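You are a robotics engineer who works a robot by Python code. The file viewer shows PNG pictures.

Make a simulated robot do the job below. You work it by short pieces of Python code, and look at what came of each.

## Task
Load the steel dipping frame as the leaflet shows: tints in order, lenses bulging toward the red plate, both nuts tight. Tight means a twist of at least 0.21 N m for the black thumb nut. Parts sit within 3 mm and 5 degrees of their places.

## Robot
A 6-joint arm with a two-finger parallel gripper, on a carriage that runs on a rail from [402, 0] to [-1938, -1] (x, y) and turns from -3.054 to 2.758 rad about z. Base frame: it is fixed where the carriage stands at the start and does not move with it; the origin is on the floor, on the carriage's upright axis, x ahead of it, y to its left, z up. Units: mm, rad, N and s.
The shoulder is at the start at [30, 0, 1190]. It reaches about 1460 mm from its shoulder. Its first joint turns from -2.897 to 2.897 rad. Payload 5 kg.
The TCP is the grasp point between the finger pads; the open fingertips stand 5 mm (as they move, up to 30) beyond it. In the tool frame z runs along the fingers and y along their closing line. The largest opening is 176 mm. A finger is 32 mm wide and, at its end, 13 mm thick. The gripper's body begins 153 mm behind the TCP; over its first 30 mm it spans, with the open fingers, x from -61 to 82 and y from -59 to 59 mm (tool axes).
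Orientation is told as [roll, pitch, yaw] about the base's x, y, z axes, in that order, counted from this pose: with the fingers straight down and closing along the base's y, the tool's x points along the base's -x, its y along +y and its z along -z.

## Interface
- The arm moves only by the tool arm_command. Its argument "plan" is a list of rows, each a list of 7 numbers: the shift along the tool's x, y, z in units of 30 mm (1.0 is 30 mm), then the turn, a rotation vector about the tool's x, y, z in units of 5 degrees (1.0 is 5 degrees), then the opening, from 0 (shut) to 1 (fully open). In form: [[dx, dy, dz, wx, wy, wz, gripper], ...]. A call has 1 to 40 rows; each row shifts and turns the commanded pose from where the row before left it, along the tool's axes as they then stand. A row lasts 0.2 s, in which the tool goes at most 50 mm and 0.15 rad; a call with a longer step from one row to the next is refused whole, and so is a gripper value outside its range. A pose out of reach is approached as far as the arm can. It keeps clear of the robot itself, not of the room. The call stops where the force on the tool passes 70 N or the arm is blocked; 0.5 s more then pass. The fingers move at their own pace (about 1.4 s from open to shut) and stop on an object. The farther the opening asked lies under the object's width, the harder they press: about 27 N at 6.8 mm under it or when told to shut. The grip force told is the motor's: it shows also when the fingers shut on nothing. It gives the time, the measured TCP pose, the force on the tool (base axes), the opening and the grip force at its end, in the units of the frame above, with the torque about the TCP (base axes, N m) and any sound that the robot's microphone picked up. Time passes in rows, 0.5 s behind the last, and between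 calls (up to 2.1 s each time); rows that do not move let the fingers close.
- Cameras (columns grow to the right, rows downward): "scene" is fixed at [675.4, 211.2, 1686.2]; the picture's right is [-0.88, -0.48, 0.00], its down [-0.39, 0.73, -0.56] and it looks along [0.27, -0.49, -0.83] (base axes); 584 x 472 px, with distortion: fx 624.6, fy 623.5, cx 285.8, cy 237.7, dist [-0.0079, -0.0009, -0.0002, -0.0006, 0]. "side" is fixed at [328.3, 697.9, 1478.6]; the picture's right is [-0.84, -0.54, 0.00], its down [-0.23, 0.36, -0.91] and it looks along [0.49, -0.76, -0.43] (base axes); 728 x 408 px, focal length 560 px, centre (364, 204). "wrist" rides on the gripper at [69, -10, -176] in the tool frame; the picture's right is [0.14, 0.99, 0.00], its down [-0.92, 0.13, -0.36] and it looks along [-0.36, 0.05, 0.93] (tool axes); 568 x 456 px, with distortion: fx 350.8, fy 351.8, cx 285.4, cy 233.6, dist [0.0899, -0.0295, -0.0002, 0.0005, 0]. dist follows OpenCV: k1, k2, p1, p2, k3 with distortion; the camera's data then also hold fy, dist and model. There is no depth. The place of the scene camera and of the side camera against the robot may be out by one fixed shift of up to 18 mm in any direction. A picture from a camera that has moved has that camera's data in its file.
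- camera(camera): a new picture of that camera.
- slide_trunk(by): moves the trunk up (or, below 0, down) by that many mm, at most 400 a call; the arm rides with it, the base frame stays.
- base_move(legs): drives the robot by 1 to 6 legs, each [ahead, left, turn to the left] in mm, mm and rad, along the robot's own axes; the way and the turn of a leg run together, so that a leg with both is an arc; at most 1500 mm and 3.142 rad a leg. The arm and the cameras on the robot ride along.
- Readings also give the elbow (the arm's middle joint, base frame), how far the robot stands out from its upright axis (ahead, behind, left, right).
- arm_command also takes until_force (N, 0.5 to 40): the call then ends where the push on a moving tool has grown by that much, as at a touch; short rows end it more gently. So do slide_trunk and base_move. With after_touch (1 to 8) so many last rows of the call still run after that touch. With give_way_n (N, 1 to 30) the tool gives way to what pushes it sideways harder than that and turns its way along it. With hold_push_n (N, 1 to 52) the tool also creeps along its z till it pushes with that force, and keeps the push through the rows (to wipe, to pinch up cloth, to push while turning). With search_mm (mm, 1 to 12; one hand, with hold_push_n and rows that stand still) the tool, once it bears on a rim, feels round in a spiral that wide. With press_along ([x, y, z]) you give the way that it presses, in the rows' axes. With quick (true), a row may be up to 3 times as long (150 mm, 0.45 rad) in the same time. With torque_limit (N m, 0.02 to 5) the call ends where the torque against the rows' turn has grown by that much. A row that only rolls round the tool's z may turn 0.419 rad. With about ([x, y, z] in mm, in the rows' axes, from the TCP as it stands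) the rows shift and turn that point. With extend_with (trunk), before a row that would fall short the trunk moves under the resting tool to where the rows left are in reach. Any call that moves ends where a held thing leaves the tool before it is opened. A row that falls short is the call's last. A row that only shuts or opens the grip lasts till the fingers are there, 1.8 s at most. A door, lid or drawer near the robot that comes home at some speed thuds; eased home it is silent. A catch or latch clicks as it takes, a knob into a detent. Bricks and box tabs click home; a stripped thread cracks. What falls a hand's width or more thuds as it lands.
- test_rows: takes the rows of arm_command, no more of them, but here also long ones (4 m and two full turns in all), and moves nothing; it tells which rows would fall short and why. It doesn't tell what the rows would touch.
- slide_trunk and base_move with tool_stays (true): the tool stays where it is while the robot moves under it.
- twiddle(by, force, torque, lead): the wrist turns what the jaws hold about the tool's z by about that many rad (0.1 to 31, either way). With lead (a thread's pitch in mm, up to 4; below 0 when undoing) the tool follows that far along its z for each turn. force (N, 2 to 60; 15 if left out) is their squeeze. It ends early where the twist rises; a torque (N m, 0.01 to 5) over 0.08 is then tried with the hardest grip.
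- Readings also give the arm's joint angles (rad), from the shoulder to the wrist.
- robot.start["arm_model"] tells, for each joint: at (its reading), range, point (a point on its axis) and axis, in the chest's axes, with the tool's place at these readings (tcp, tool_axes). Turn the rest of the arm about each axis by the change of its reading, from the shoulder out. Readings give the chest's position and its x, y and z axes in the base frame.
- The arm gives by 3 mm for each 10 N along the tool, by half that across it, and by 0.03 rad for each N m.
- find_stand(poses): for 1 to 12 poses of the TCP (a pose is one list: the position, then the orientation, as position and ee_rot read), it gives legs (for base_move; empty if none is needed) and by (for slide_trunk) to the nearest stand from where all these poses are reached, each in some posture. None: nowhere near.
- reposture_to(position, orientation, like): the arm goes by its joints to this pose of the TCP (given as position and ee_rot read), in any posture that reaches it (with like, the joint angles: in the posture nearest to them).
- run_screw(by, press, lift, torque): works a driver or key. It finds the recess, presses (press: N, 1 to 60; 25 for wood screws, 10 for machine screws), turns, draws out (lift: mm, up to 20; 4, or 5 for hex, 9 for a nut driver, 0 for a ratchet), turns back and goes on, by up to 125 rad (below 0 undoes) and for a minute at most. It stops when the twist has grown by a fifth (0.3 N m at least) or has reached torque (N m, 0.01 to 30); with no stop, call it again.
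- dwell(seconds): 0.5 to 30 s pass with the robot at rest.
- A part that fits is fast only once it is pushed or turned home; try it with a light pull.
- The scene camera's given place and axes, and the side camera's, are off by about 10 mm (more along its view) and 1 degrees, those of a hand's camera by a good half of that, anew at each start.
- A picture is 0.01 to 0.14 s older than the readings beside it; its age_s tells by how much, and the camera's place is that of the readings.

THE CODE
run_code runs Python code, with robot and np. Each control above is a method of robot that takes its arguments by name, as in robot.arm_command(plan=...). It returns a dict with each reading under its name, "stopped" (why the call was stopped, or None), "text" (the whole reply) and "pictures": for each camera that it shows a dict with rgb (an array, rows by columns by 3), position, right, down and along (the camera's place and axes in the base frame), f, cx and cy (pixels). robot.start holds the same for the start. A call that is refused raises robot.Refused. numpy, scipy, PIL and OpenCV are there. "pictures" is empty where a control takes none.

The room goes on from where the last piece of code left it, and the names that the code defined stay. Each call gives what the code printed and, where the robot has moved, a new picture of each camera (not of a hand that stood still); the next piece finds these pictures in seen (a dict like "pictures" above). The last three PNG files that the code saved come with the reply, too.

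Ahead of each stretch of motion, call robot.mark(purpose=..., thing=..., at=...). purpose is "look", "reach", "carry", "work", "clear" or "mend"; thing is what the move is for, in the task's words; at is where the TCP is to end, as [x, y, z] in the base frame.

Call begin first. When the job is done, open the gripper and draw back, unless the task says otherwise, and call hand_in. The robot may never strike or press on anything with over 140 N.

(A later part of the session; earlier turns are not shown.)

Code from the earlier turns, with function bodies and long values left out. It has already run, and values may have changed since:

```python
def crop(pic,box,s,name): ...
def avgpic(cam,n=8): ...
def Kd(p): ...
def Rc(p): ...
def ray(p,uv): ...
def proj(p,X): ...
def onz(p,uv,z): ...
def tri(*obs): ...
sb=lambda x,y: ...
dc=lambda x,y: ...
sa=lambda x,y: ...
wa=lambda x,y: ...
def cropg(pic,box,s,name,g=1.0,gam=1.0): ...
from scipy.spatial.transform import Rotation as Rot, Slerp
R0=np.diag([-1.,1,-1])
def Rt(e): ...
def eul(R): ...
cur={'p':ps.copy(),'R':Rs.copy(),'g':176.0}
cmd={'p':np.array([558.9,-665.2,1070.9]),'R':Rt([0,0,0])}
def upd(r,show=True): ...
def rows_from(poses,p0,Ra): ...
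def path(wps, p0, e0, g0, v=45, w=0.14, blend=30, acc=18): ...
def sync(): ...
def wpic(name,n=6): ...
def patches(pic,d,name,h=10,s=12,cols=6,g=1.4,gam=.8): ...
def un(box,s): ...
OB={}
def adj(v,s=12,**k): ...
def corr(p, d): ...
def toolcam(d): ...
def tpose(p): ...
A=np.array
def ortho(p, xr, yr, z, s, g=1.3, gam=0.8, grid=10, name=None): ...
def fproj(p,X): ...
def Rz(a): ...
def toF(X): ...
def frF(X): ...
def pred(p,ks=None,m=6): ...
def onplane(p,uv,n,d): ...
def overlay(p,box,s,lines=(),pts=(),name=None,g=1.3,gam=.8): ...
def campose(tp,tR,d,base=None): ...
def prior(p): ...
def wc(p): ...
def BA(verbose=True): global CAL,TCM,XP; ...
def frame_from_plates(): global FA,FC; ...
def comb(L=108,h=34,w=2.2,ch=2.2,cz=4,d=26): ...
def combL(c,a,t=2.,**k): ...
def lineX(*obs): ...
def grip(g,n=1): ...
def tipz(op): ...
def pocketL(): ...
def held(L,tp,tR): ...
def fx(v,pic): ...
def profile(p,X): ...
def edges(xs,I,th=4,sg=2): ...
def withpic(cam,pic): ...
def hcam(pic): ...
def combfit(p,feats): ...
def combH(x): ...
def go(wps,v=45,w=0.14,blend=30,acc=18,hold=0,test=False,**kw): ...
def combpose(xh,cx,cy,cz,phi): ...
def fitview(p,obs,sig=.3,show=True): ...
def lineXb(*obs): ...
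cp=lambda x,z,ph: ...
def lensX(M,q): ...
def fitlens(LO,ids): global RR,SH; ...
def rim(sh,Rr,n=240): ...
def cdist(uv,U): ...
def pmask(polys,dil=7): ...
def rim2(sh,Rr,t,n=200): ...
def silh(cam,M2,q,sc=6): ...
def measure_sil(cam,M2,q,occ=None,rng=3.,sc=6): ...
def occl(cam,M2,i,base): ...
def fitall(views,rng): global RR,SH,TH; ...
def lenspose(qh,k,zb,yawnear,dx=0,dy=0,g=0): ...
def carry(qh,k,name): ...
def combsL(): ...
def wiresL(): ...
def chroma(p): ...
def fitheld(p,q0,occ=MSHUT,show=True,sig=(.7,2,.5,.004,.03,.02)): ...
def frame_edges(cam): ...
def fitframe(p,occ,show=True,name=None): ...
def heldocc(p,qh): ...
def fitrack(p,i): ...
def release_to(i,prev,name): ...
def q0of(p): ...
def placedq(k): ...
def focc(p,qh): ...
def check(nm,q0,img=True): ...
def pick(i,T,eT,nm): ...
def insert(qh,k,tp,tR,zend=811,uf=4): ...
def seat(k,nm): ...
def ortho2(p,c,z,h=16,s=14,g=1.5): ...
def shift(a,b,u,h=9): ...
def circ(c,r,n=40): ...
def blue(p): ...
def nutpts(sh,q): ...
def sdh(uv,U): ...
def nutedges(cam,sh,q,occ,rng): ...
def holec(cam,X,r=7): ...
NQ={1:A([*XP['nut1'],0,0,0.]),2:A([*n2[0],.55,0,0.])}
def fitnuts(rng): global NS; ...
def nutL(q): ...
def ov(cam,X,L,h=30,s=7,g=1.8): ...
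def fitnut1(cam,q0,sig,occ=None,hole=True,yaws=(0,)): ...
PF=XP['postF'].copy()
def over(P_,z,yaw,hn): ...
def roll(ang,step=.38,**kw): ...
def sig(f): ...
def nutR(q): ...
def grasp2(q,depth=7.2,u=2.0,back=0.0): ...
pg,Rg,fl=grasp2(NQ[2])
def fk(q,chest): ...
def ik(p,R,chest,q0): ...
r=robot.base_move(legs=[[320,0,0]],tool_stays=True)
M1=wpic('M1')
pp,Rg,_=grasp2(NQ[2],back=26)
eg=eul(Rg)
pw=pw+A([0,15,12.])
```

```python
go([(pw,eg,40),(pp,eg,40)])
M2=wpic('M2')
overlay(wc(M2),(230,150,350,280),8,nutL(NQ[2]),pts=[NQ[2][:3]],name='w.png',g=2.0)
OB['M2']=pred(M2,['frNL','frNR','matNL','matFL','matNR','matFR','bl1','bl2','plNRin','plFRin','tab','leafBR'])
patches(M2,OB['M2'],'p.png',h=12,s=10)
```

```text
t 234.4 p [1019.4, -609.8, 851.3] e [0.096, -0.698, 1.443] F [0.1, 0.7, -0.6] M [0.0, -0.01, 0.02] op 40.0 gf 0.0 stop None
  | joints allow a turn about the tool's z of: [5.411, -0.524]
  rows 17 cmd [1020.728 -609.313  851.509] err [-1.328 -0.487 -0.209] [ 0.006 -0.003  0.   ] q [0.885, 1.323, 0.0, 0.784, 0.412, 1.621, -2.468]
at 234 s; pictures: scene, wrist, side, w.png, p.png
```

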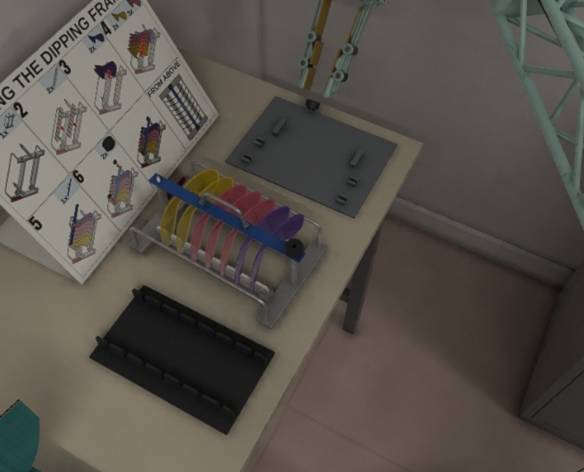

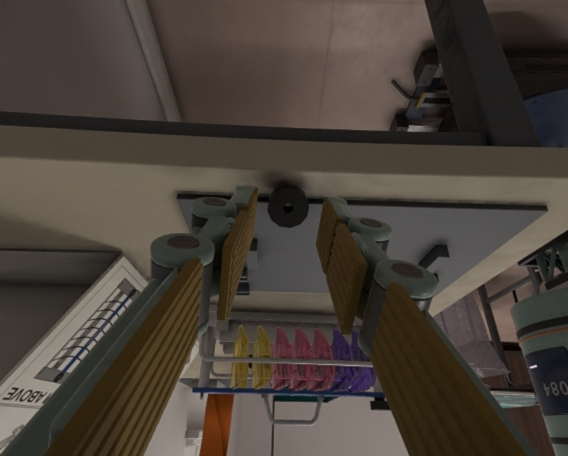

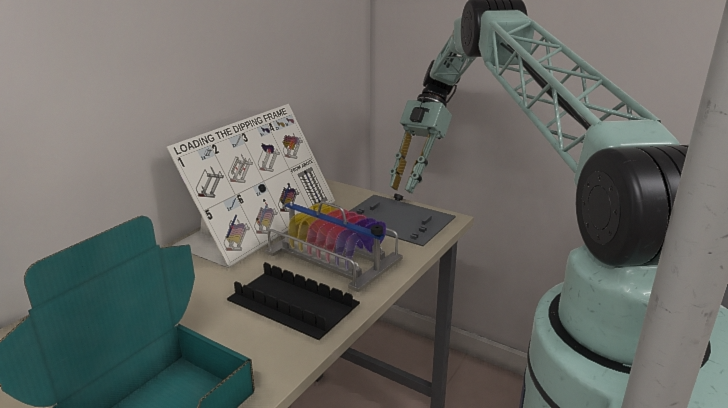

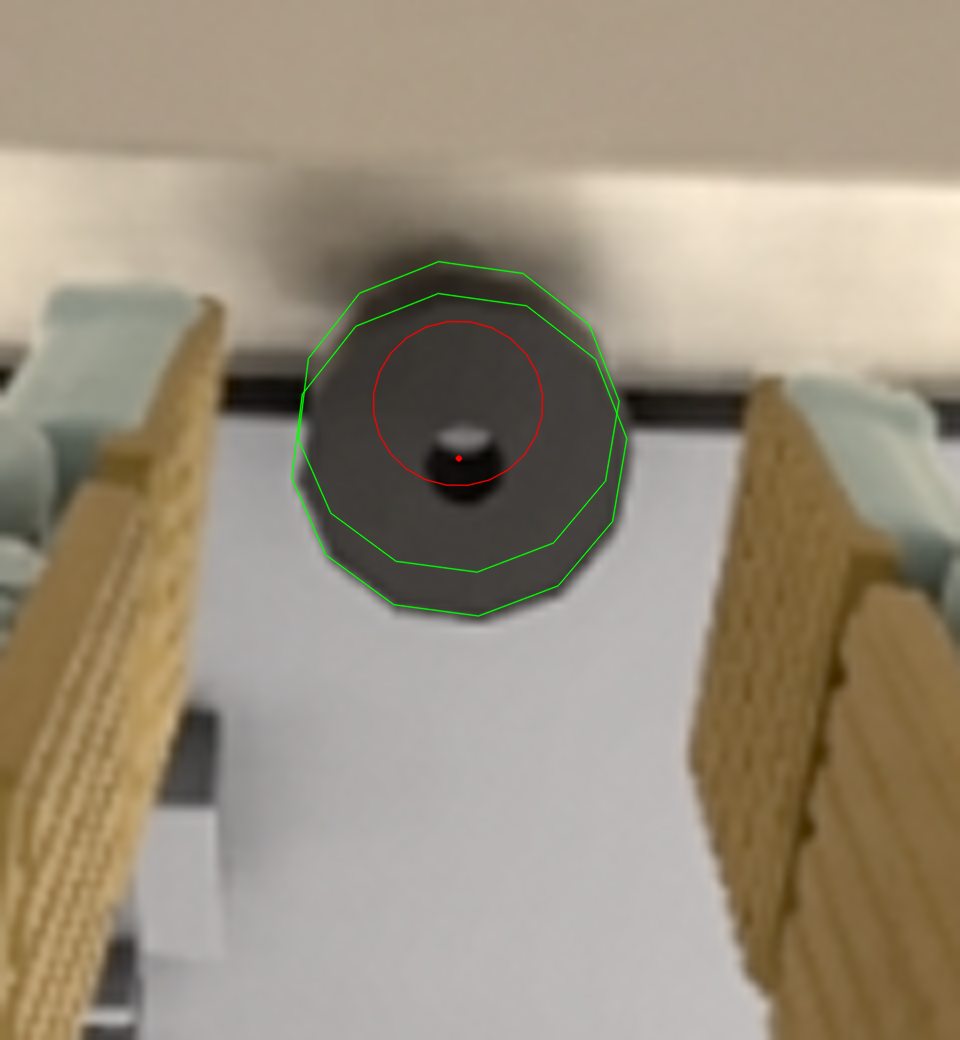

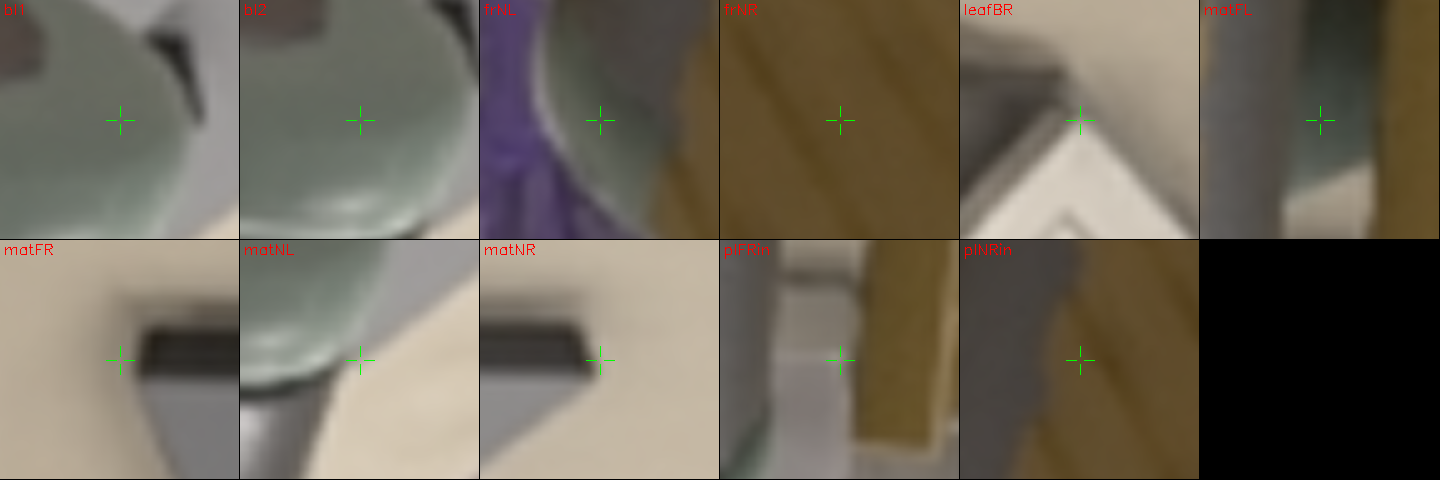

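```python
OB['M2']=pred(M2,['matNR','matFR','leafBR'])
adj('M2',10,matNR=(-4,18),matFR=(17,16),leafBR=(0,-3))
tp,tR=fitview(M2,OB['M2']); print(tp,eul(tR))
cropg(M2,(180,305,410,435),6,'f.png',1.6,0.8)
hc=hcam(M2)
# nut in hand frame (prediction)
Rh=tR@R0.T
q0=np.r_[Rh.T@(NQ[2][:3]-tp),0,0,np.pi/12]
print(q0)
try:
    res=fitnut1(hc,q0,[3,3,1,.1,.1,.2])
    print(res)
except Exception as ex: print('ERR',ex)
pS,_=avgpic('scene'); pD,_=avgpic('side'); cS=fx('S',pS); cD=fx('D',pD)
cropg(pS,(285,70,350,125),14,'s.png',1.8,.8)
```

```text
fit [1020.537 -611.346  850.531] F [  49.361 -385.568  850.531] [ 0.095 -0.699  1.446] vs cmd [-0.192 -2.033 -0.978] res [ 0.6  0.8 -0.7 -0.5  0.  -0.1]
[1020.537 -611.346  850.531] [ 0.095 -0.699  1.446]
[ -0.107   0.037 -47.654   0.      0.      0.262]
nut [  0.688   0.248 -48.957  -0.025   0.097   0.236] cost 7.2 77
[  0.688   0.248 -48.957  -0.025   0.097   0.236]
at 234 s; pictures: f.png, s.png
```

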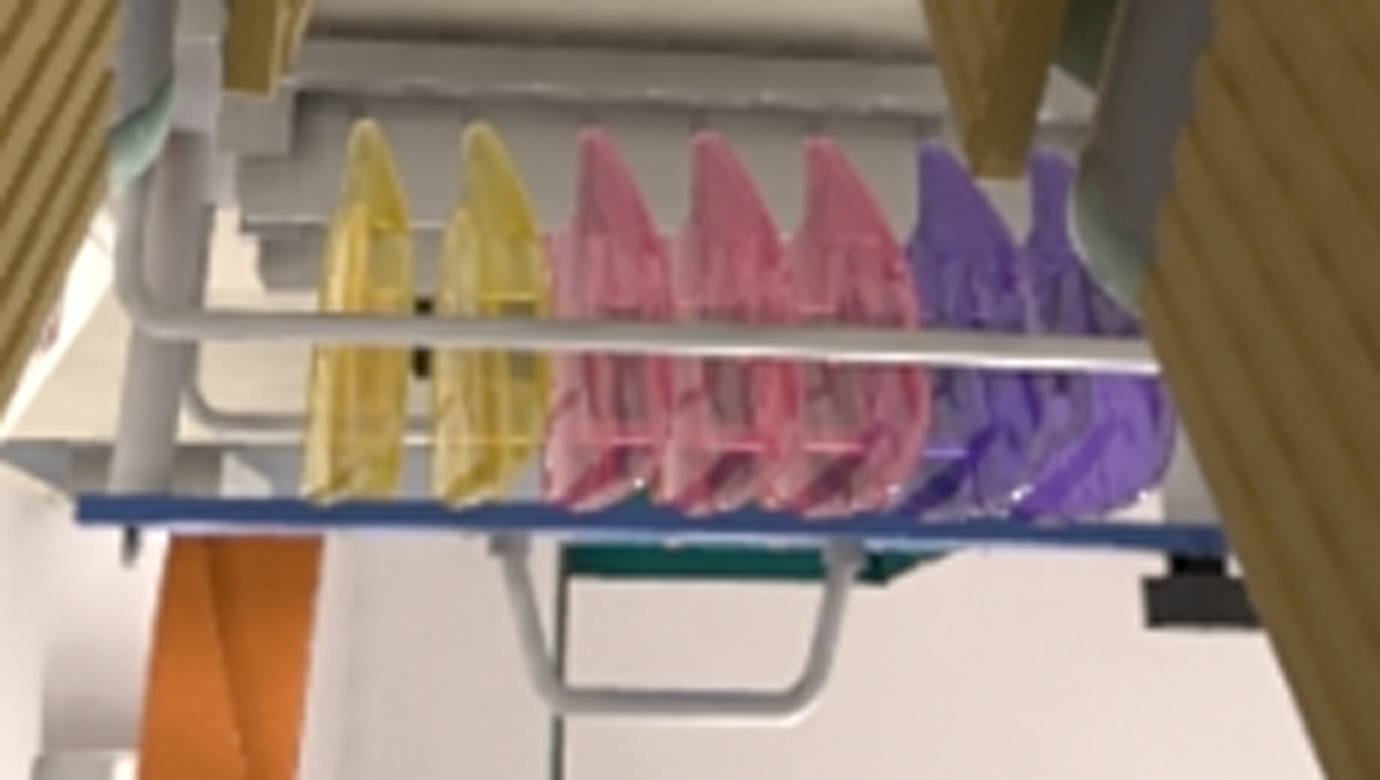

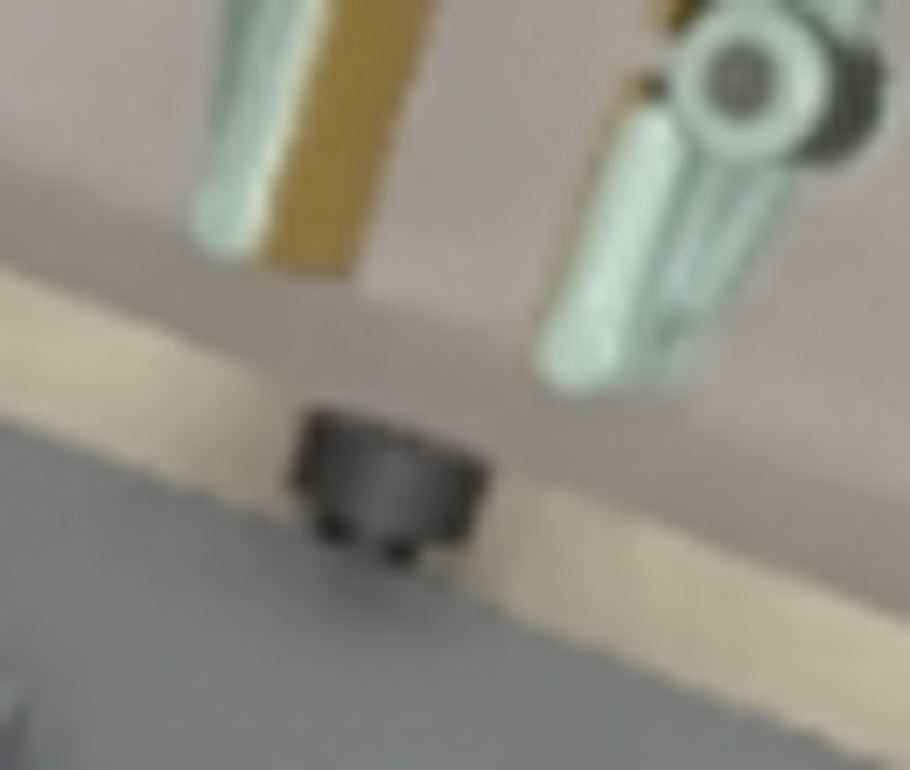

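```python
hq2=fitnut1(hc,q0,[3,3,.4,.01,.01,.2])
th=np.linspace(0,2*np.pi,40)
def ring(q,r,d):
    Rn=nutR(q); return q[:3]+(np.c_[r*np.cos(th),r*np.sin(th),-d+0*th])@Rn.T
Ls=list(nutL(hq2))+[ring(hq2,3.2,0),ring(hq2,3.2,16)]
overlay(hc,(262,178,314,232),18,Ls,name='w.png',g=2.2)
# fingertips in scene camera for depth along the axis
def tipsL(tp,tR,op):
    z=tipz(op); out=[]
    for s_ in (-1,1):
        out.append(A([[-16,s_*op/2,z-35],[-16,s_*op/2,z],[16,s_*op/2,z],[16,s_*op/2,z-35]])@tR.T+tp)
    return out
overlay(cS,(285,70,350,125),14,tipsL(tp,tR,40)+list(nutL(NQ[2])),name='s.png',g=1.8)
print(tipz(40),tipz(27))
```

```text
nut [ -0.206   0.092 -47.677  -0.006   0.012   0.239] cost 13.2 82
29.372539331937716 28.279946346430265
at 234 s; pictures: w.png, s.png
```

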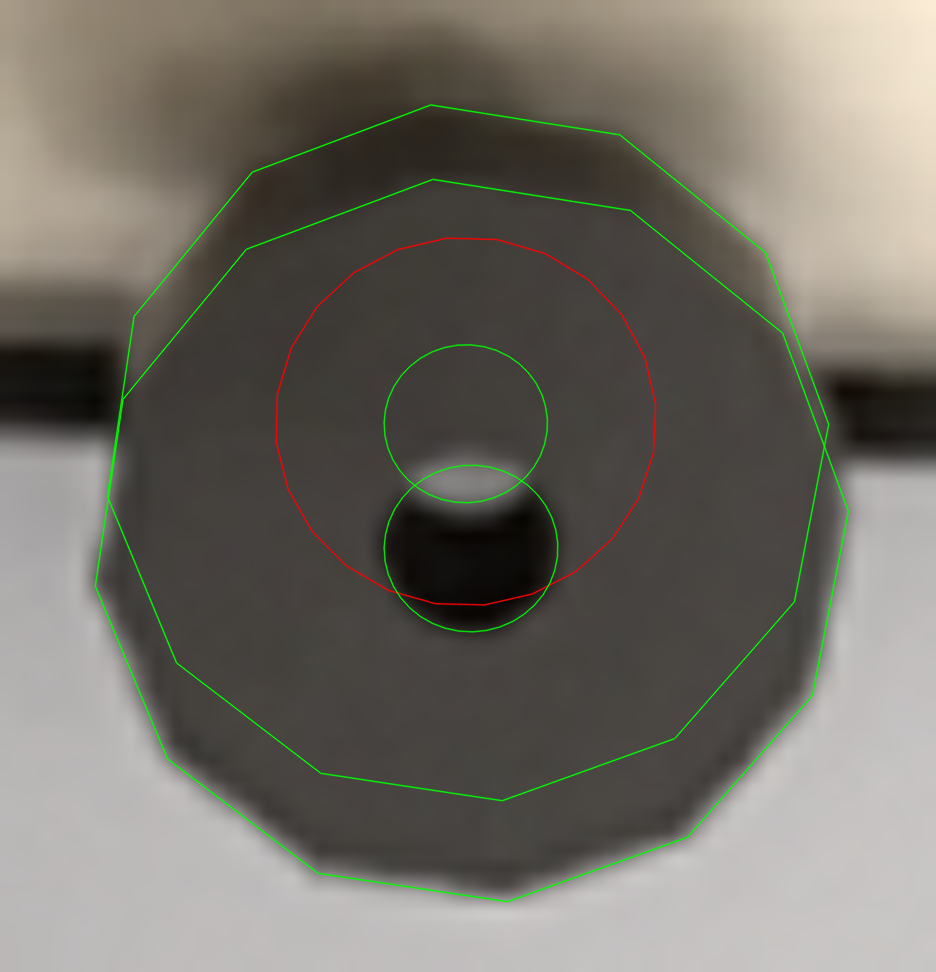

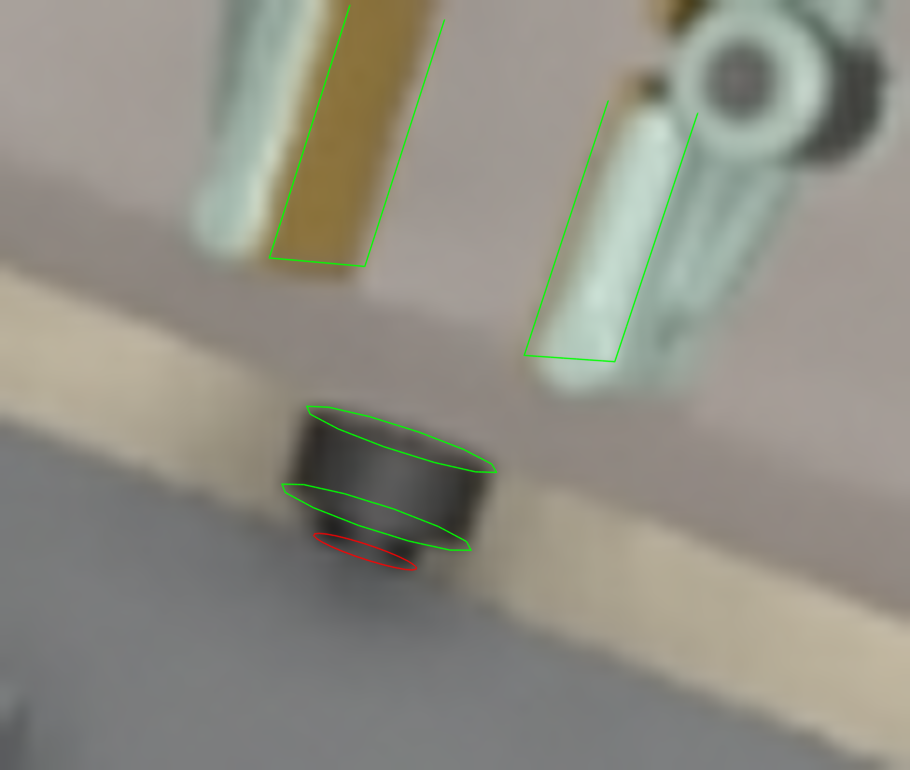

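```python
Rhc=Rt(cmd['e'])@R0.T
pg2=cmd['p']+Rhc@A([1.5,0.1,-25.7])
eg2=eul(Rhc@Rot.from_rotvec([-0.004,0.015,-0.02]).as_matrix()@R0)
print(pg2,eg2)
robot.mark(purpose="reach", thing="second thumb nut", at=[float(x) for x in pg2])
go([(pg2,eg2,36)],v=8,acc=4,until_force=3)
if cur['r']['stopped'] is None:
    grip(21)
M3=wpic('M3'); hc=hcam(M3)
cropg(M3,(240,180,340,280),9,'w.png',2.2,.8)
```

```text
[1020.374 -591.65   832.783] [ 0.11  -0.675  1.418]
t 236.3 p [1020.7, -593.8, 835.5] e [0.105, -0.676, 1.424] F [-0.3, 0.1, 0.1] M [-0.01, -0.04, 0.04] op 36.7 gf 0.0 stop stopped in row 6: the force on the tool changed by as much as was asked; the commanded pose now lies on the row's line, as far along as the tool got
  | joints allow a turn about the tool's z of: [5.411, -0.524]
  | stopped in row 6: the force on the tool changed by as much as was asked; the commanded pose now lies on the row's line, as far along as the tool got
  rows 6 cmd [1020.422 -594.045  835.322] err [0.278 0.245 0.178] [-0.002 -0.002  0.001] q [0.873, 1.297, 0.0, 0.874, 0.41, 1.538, -2.466]
at 236 s; pictures: scene, wrist, side, w.png
```

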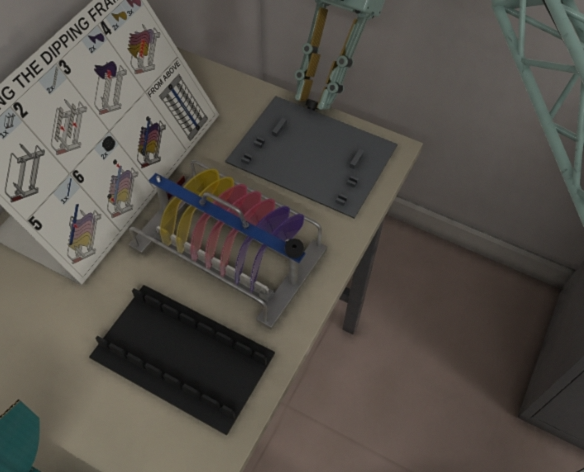

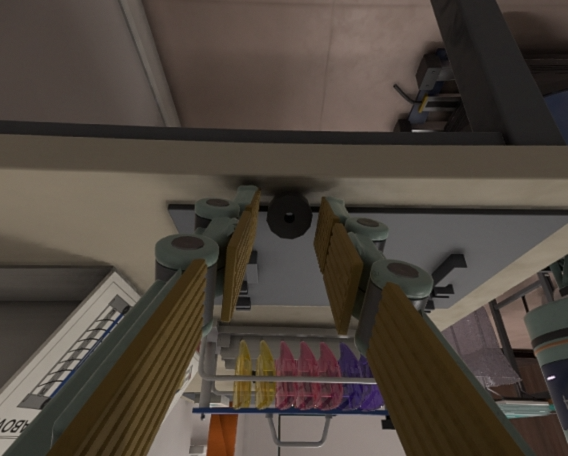

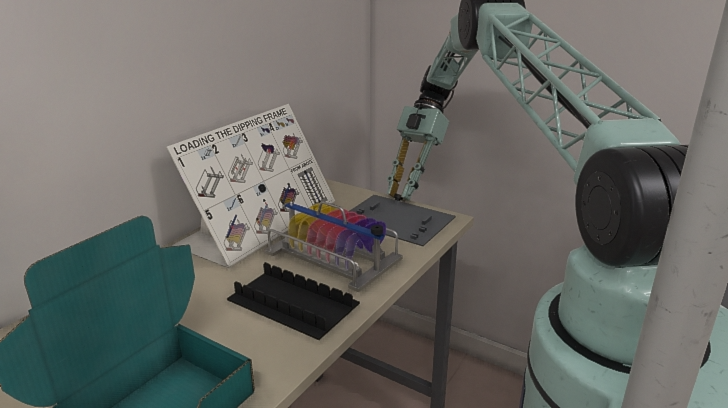

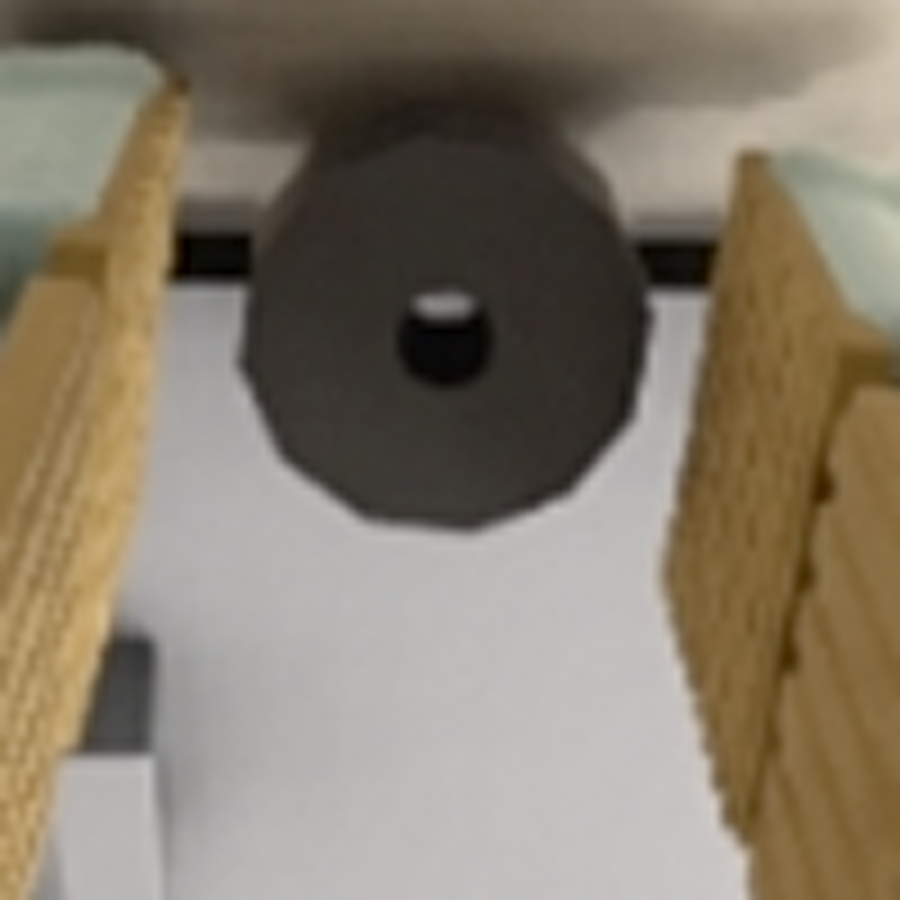

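```python
hq3=fitnut1(hc,A([-1.7,0,-25,0,0,.262]),[3,3,1.5,.01,.01,.2])
hq3b=fitnut1(hc,A([-1.7,0,-25,0,0,.262]),[3,3,.1,.01,.01,.2])
pS,_=avgpic('scene'); cS=fx('S',pS)
tp3=cmd['p']+A([-0.2,-2.0,-1.0]); tR3=Rt(cmd['e'])
overlay(cS,(285,75,345,125),16,tipsL(tp3,tR3,36.7)+list(nutL(NQ[2])),name='s.png',g=1.8)
cropg(pS,(285,75,345,125),16,'s2.png',1.8,.8)
print((tR3@R0.T).T@(NQ[2][:3]-tp3))
for c_ in ([16,-31,29.1],[16,-18.3,29.1],[16,18.3,29.1]): print(tp3+tR3@A(c_))
```

```text
nut [ -1.155   0.578 -25.033  -0.006   0.007   0.266] cost 13.5 72
nut [ -1.169   0.576 -25.001  -0.007   0.007   0.264] cost 13.3 72
[ -0.781  -0.005 -25.413]
[1048.746 -592.506  799.142]
[1036.134 -591.468  800.211]
[ 999.787 -588.48   803.292]
at 236 s; pictures: s.png, s2.png
```

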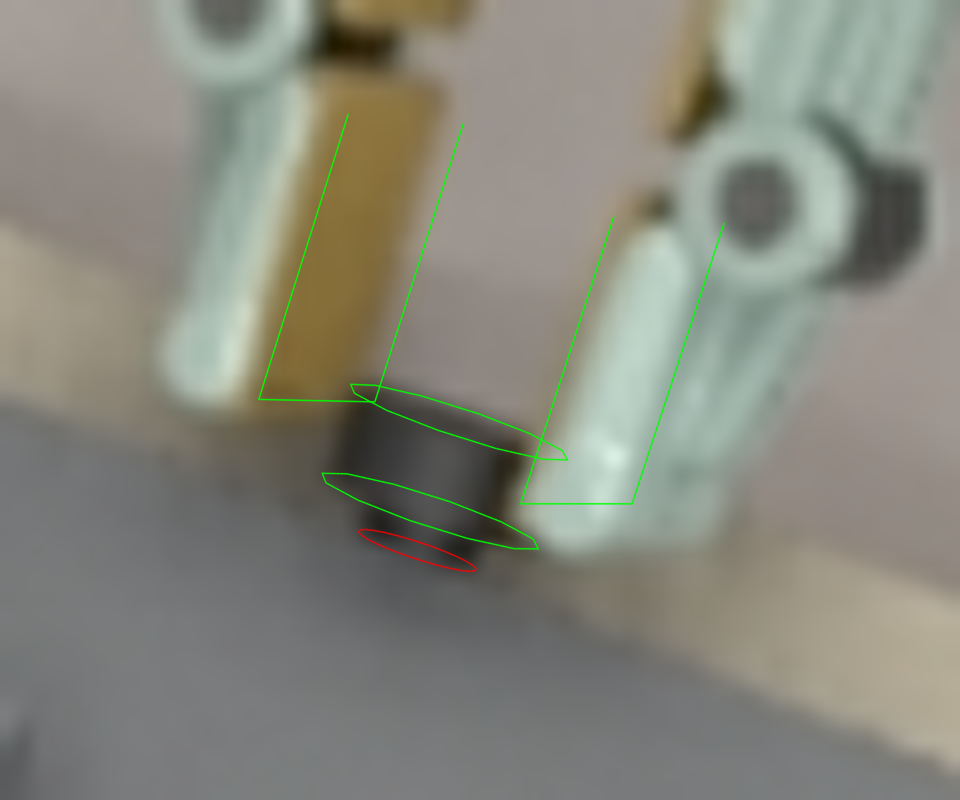

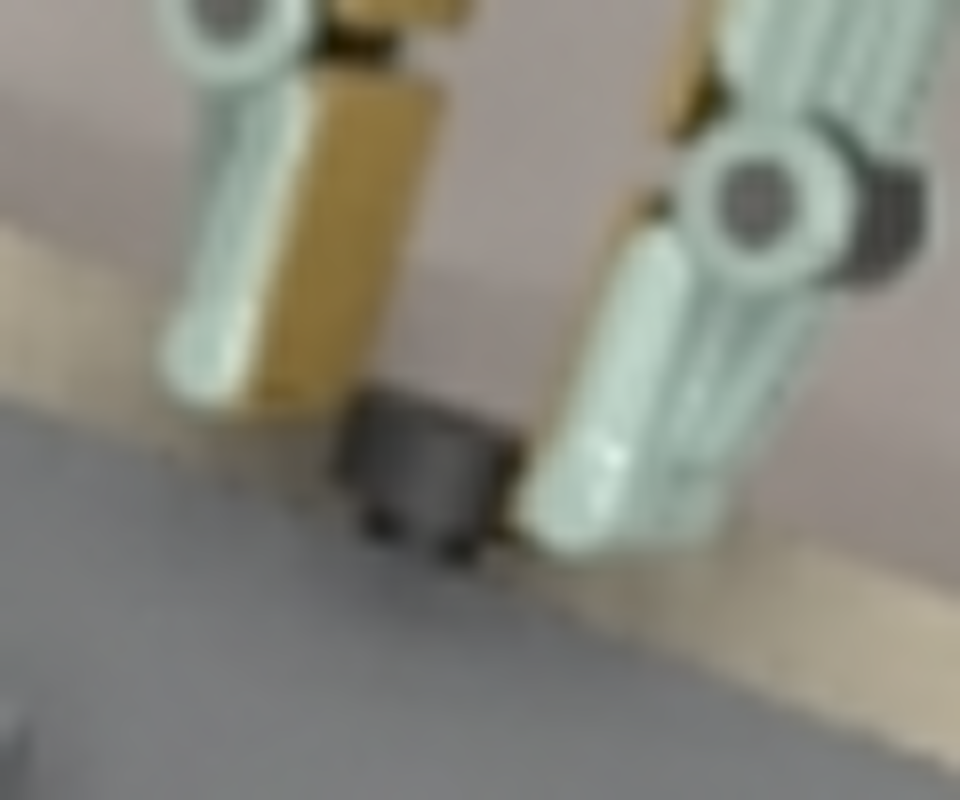

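```python
Rhc=Rt(cmd['e'])@R0.T
d=Rhc@A([3.0,0.5,-2.0]); print(d)
go([(cmd['p']+d,cmd['e'].copy(),32)],v=3,acc=3)
grip(21)
M4=wpic('M4'); hc=hcam(M4)
cropg(M4,(240,170,340,270),9,'w.png',2.4,.8)
pS,_=avgpic('scene'); cropg(pS,(285,75,345,125),16,'s2.png',1.8,.8)
```

```text
[-0.174  3.617  0.373]
t 237.4 p [1019.7, -590.3, 835.2] e [0.105, -0.676, 1.424] F [0.5, -0.7, 0.0] M [-0.01, 0.01, -0.02] op 32.6 gf 0.0 stop None
  | joints allow a turn about the tool's z of: [5.411, -0.524]
  rows 3 cmd [1020.247 -590.428  835.695] err [-0.547  0.128 -0.495] [-0.002 -0.002  0.001] q [0.871, 1.292, 0.0, 0.89, 0.412, 1.529, -2.468]
t 238.1 p [1020.4, -589.6, 835.2] e [0.106, -0.68, 1.424] F [-0.2, 0.6, 0.0] M [0.01, -0.02, -0.01] op 27.2 gf 21.1 stop None
  | mean force: [-0.3, 0.47, 0.51]
  | joints allow a turn about the tool's z of: [5.411, -0.524]
at 238 s; pictures: scene, wrist, side, w.png, s2.png
```

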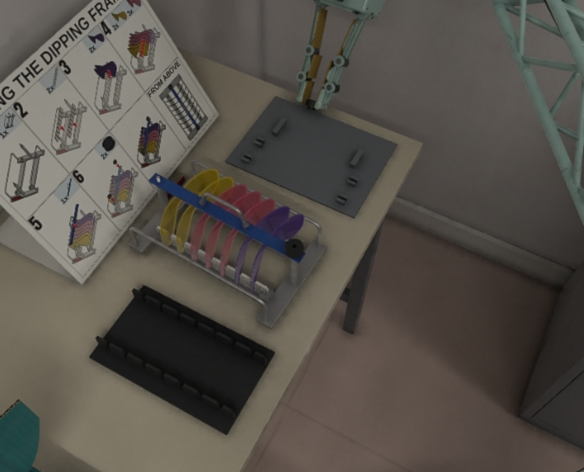

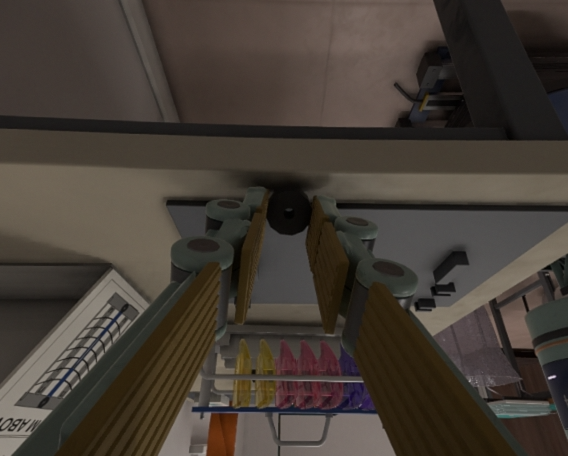

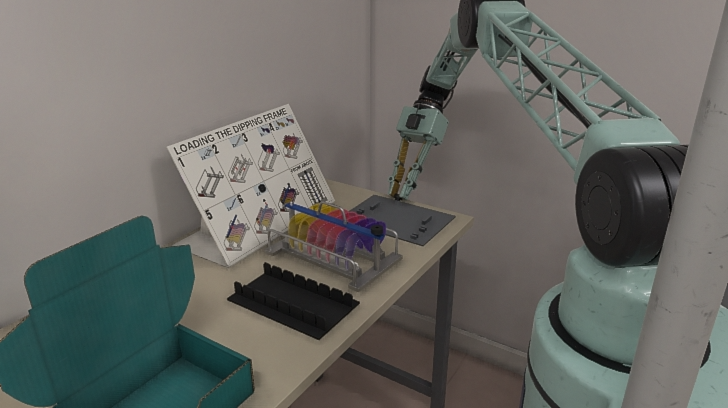

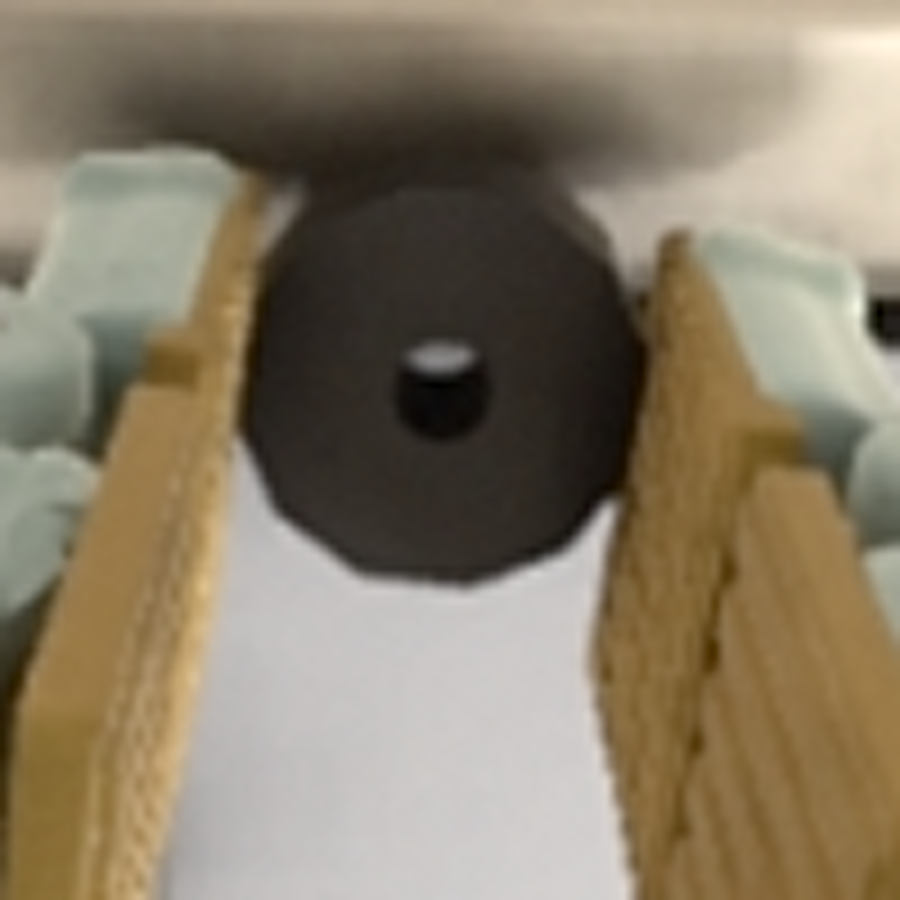

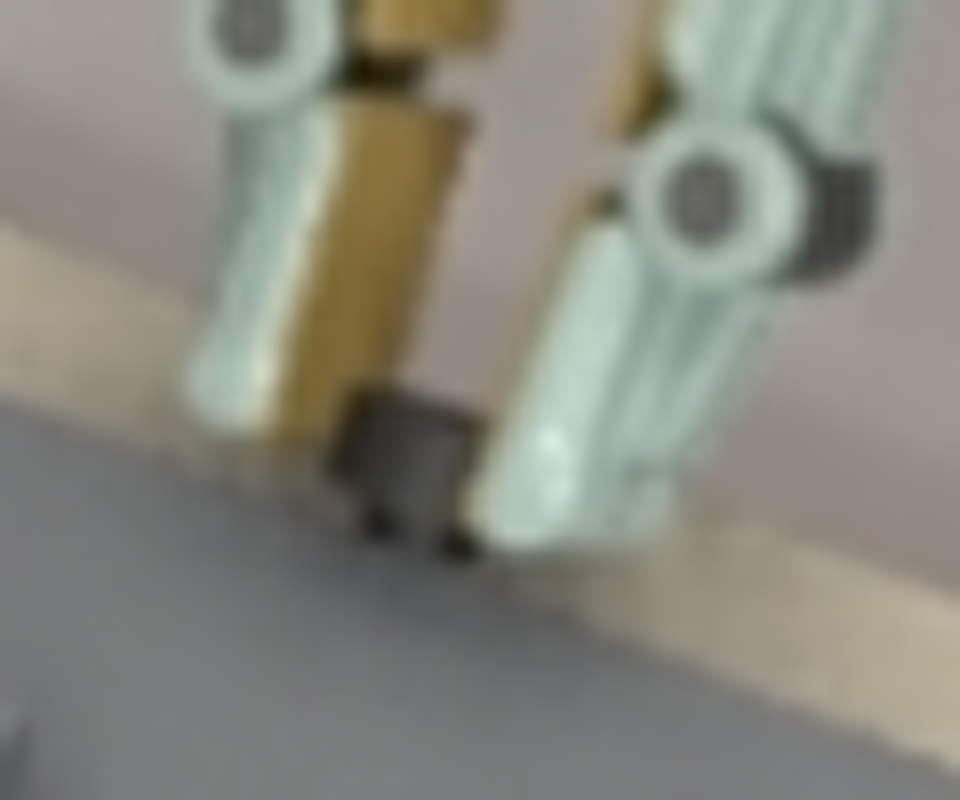

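```python
uvh=holec(hc,A([-4.2,0.1,-23.])); print(uvh)
hn2=onz(hc,uvh,-23.0); print(hn2)
Y2=2.55
def ov2(z,yaw=Y2,h=None):
    h=hn2 if h is None else h
    o=Rz(yaw)@A([h[0],h[1],0]); return A([PF[0]-o[0],PF[1]-o[1],z])
e0=cmd['e'].copy(); p0=cmd['p'].copy()
wps=[(p0+A([0,-3,45.]),e0,21),(A([1100,-340,985.]),A([0.01,-0.08,2.35]),21),(ov2(985),A([0,0,Y2]),21),(ov2(951),A([0,0,Y2]),21)]
print(wps)
go(wps,v=38,acc=12,test=True)
```

```text
[288.75  214.336]
[ -3.844   0.02  -23.   ]
[(array([1020.247, -593.428,  880.695]), array([ 0.108, -0.677,  1.421]), 21), (array([1100., -340.,  985.]), array([ 0.01, -0.08,  2.35]), 21), (array([1117.38 , -229.084,  985.   ]), array([0.  , 0.  , 2.55]), 21), (array([1117.38 , -229.084,  951.   ]), array([0.  , 0.  , 2.55]), 21)]
16 every row is in reach
at 238 s; pictures: scene, wrist, side
```

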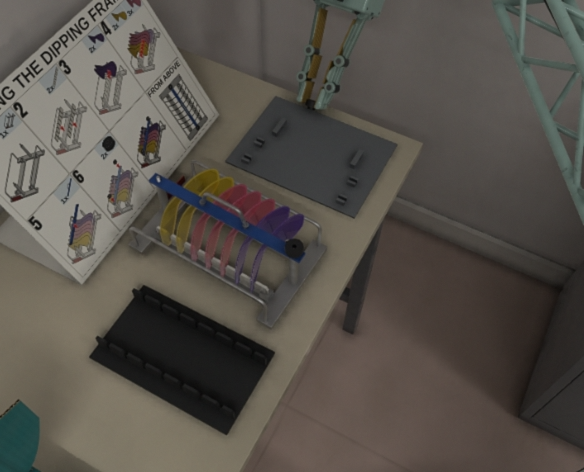

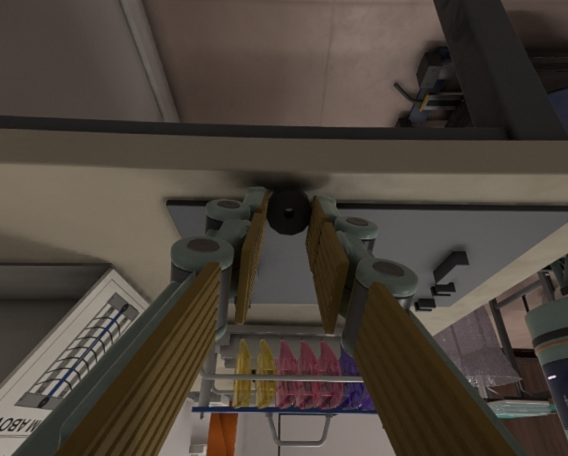

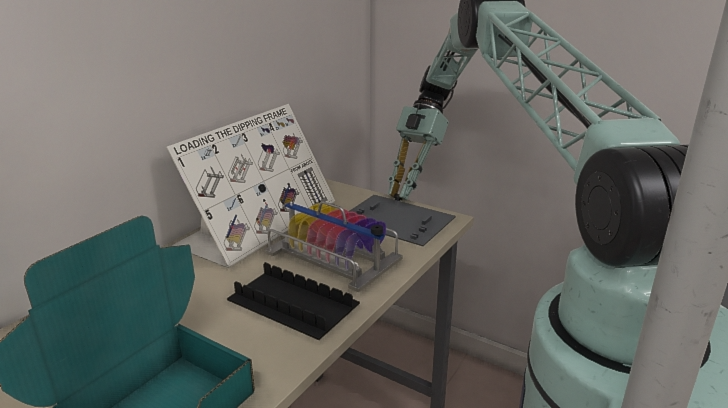

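```python
robot.mark(purpose="carry", thing="second thumb nut (far post)", at=[float(x) for x in ov2(941)])
wps=[(p0+A([0,-3,45.]),e0,21),(A([1100,-340,978.]),A([0.01,-0.08,2.35]),21),(ov2(980),A([0,0,Y2]),21),(ov2(952),A([0,0,Y2]),21)]
go(wps,v=36,acc=11,blend=20)
M5=wpic('M5'); hc=hcam(M5)
print(holec(hc,hn2))
OB['M5']=pred(M5,['frNL','frNR','matNL','matFL','matNR','matFR','bl1','bl2','plNRin','plFRin','plFLin','plNLin','tab','leafBR','leafBL','rkNR','rkNL','rkFL'])
patches(M5,OB['M5'],'p.png',h=12,s=10)
pS,_=avgpic('scene'); pD,_=avgpic('side'); cS=fx('S',pS); cD=fx('D',pD)
cropg(pS,(135,140,190,200),14,'s.png',1.8,.8); cropg(pD,(268,172,316,222),16,'d.png',1.6,.8)
```

```text
t 241.7 p [1117.9, -227.7, 950.5] e [0.001, 0.002, 2.548] F [0.5, 0.1, -0.2] M [-0.03, 0.03, -0.04] op 26.7 gf 20.5 stop None
  | joints allow a turn about the tool's z of: [5.76, -0.175]
  rows 16 cmd [1117.38  -229.084  952.   ] err [ 0.52   1.384 -1.5  ] [-0.002 -0.001 -0.002] q [0.29, 0.759, 0.0, 1.728, -0.002, 0.653, -2.834]
[288.68  213.948]
at 242 s; pictures: scene, wrist, side, p.png, s.png, d.png
```

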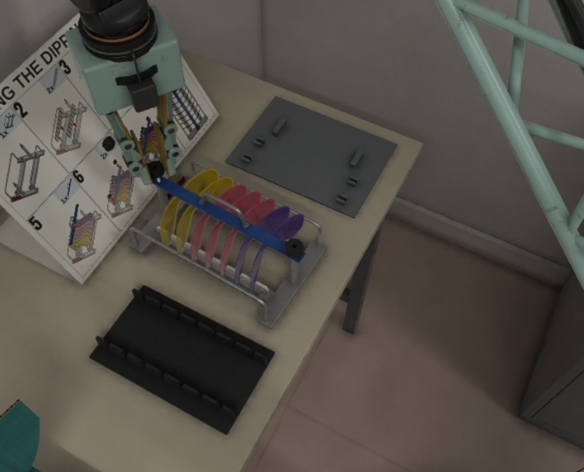

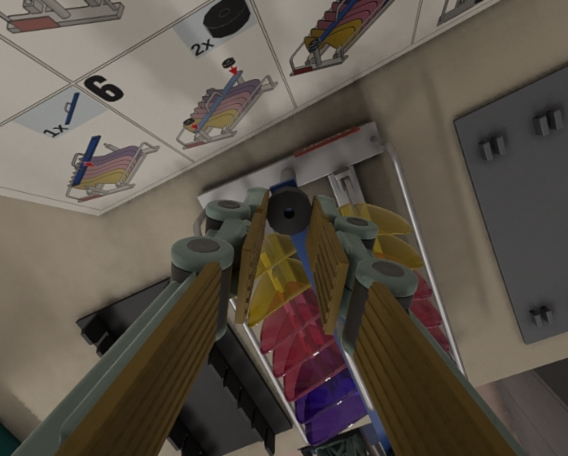

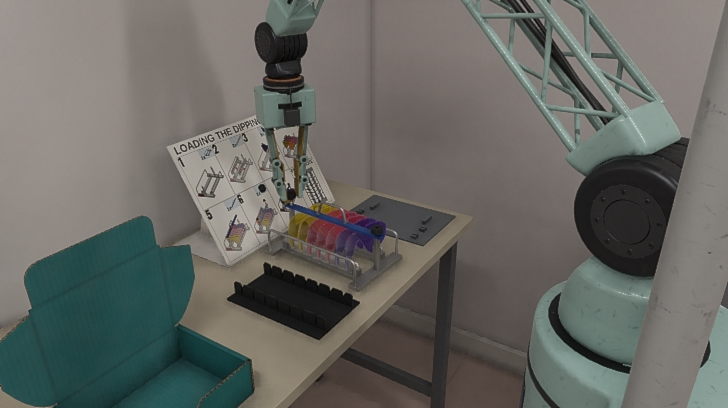

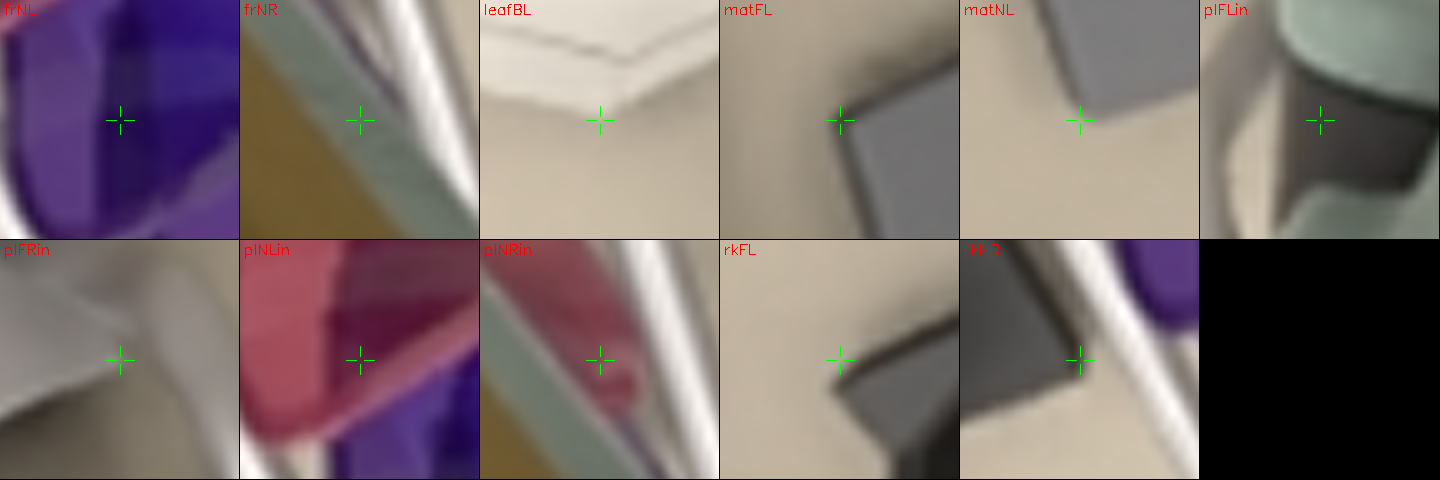

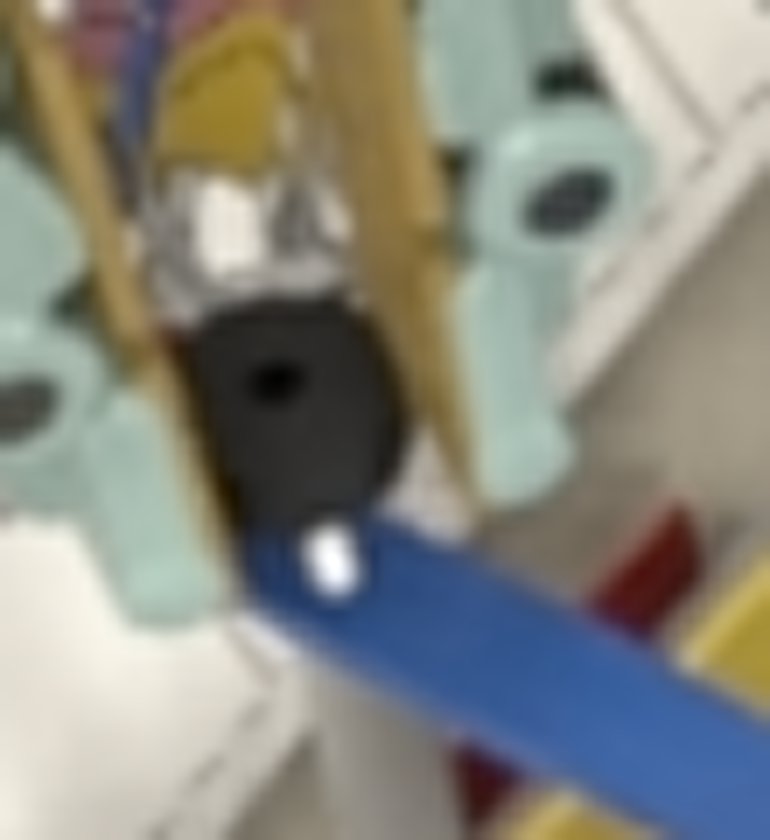

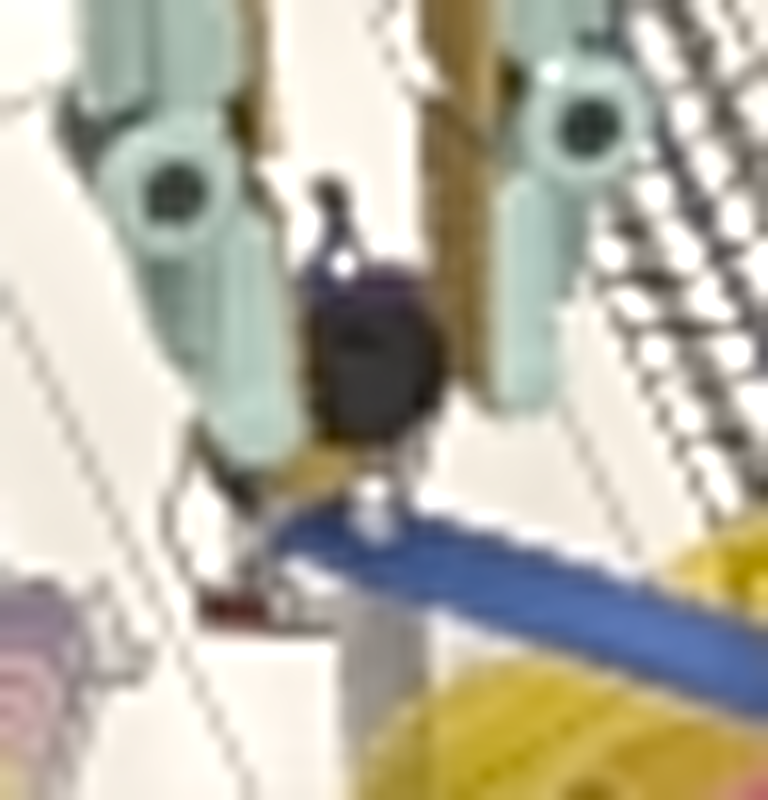

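```python
OB['M5']=pred(M5,['matNL','matFL','plFRin','leafBL'])
adj('M5',10,matNL=(12,8),matFL=(3,3),plFRin=(14,3),leafBL=(8,-3))
tp5,tR5=fitview(M5,OB['M5'])
Rh5=tR5@R0.T
hn5=onz(hc,holec(hc,hn2),-23.0); Nw=tp5+Rh5@hn5; print('nut top by wrist',Nw,'vs',PF)
# nut hole in scene camera
uS_=holec(cS,Nw,r=3); print(uS_,proj(cS,Nw),onz(cS,uS_,Nw[2]))
# camera from fit
def camfit(p,tp,tR):
    h=hcam(p); Rh=tR@R0.T; c=dict(h)
    c['position']=tp+Rh@A(h['position'])
    for k in ('right','down','along'): c[k]=Rh@A(h[k])
    return c
c5=camfit(M5,tp5,tR5)
bar=A([frF(A(v)) for v in ([0,-8,897],[136,-8,897],[136,8,897],[0,8,897])])
plate=A([frF(A(v)) for v in ([112.3,-85.6,809.2],[139.3,-85.6,809.2],[139.3,85.6,809.2],[112.3,85.6,809.2],[112.3,-85.6,809.2])])
post=[np.c_[PF[0]+7*np.cos(th),PF[1]+7*np.sin(th),z+0*th] for z in (809.2,)]
stud=[np.c_[PF[0]+3*np.cos(th),PF[1]+3*np.sin(th),z+0*th] for z in (897,906)]
overlay(c5,(250,155,330,260),10,[bar,plate]+post+stud,name='w.png',g=2.0)
overlay(c5,(185,110,400,260),5,[bar,plate]+post+stud,name='w2.png',g=1.6)
ax=A([[PF[0],PF[1],897],[PF[0],PF[1],Nw[2]]])
overlay(cS,(142,157,172,190),28,[ax]+stud,pts=[Nw],name='s.png',g=1.8)
```

```text
fit [1118.13  -228.792  950.985] F [123.278   2.256 950.985] [0.    0.003 2.549] vs cmd [ 0.751  0.292 -1.015] res [-0.   0.3  0.7 -0.  -0.3 -0.2 -0.5 -0.1]
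nut top by wrist [1121.593 -231.06   927.997] vs [1120.559 -231.244  906.063]
[154.135 166.889] [[154.614 167.644]] [1123.1   -231.938  927.997]
at 242 s; pictures: w.png, w2.png, s.png
```

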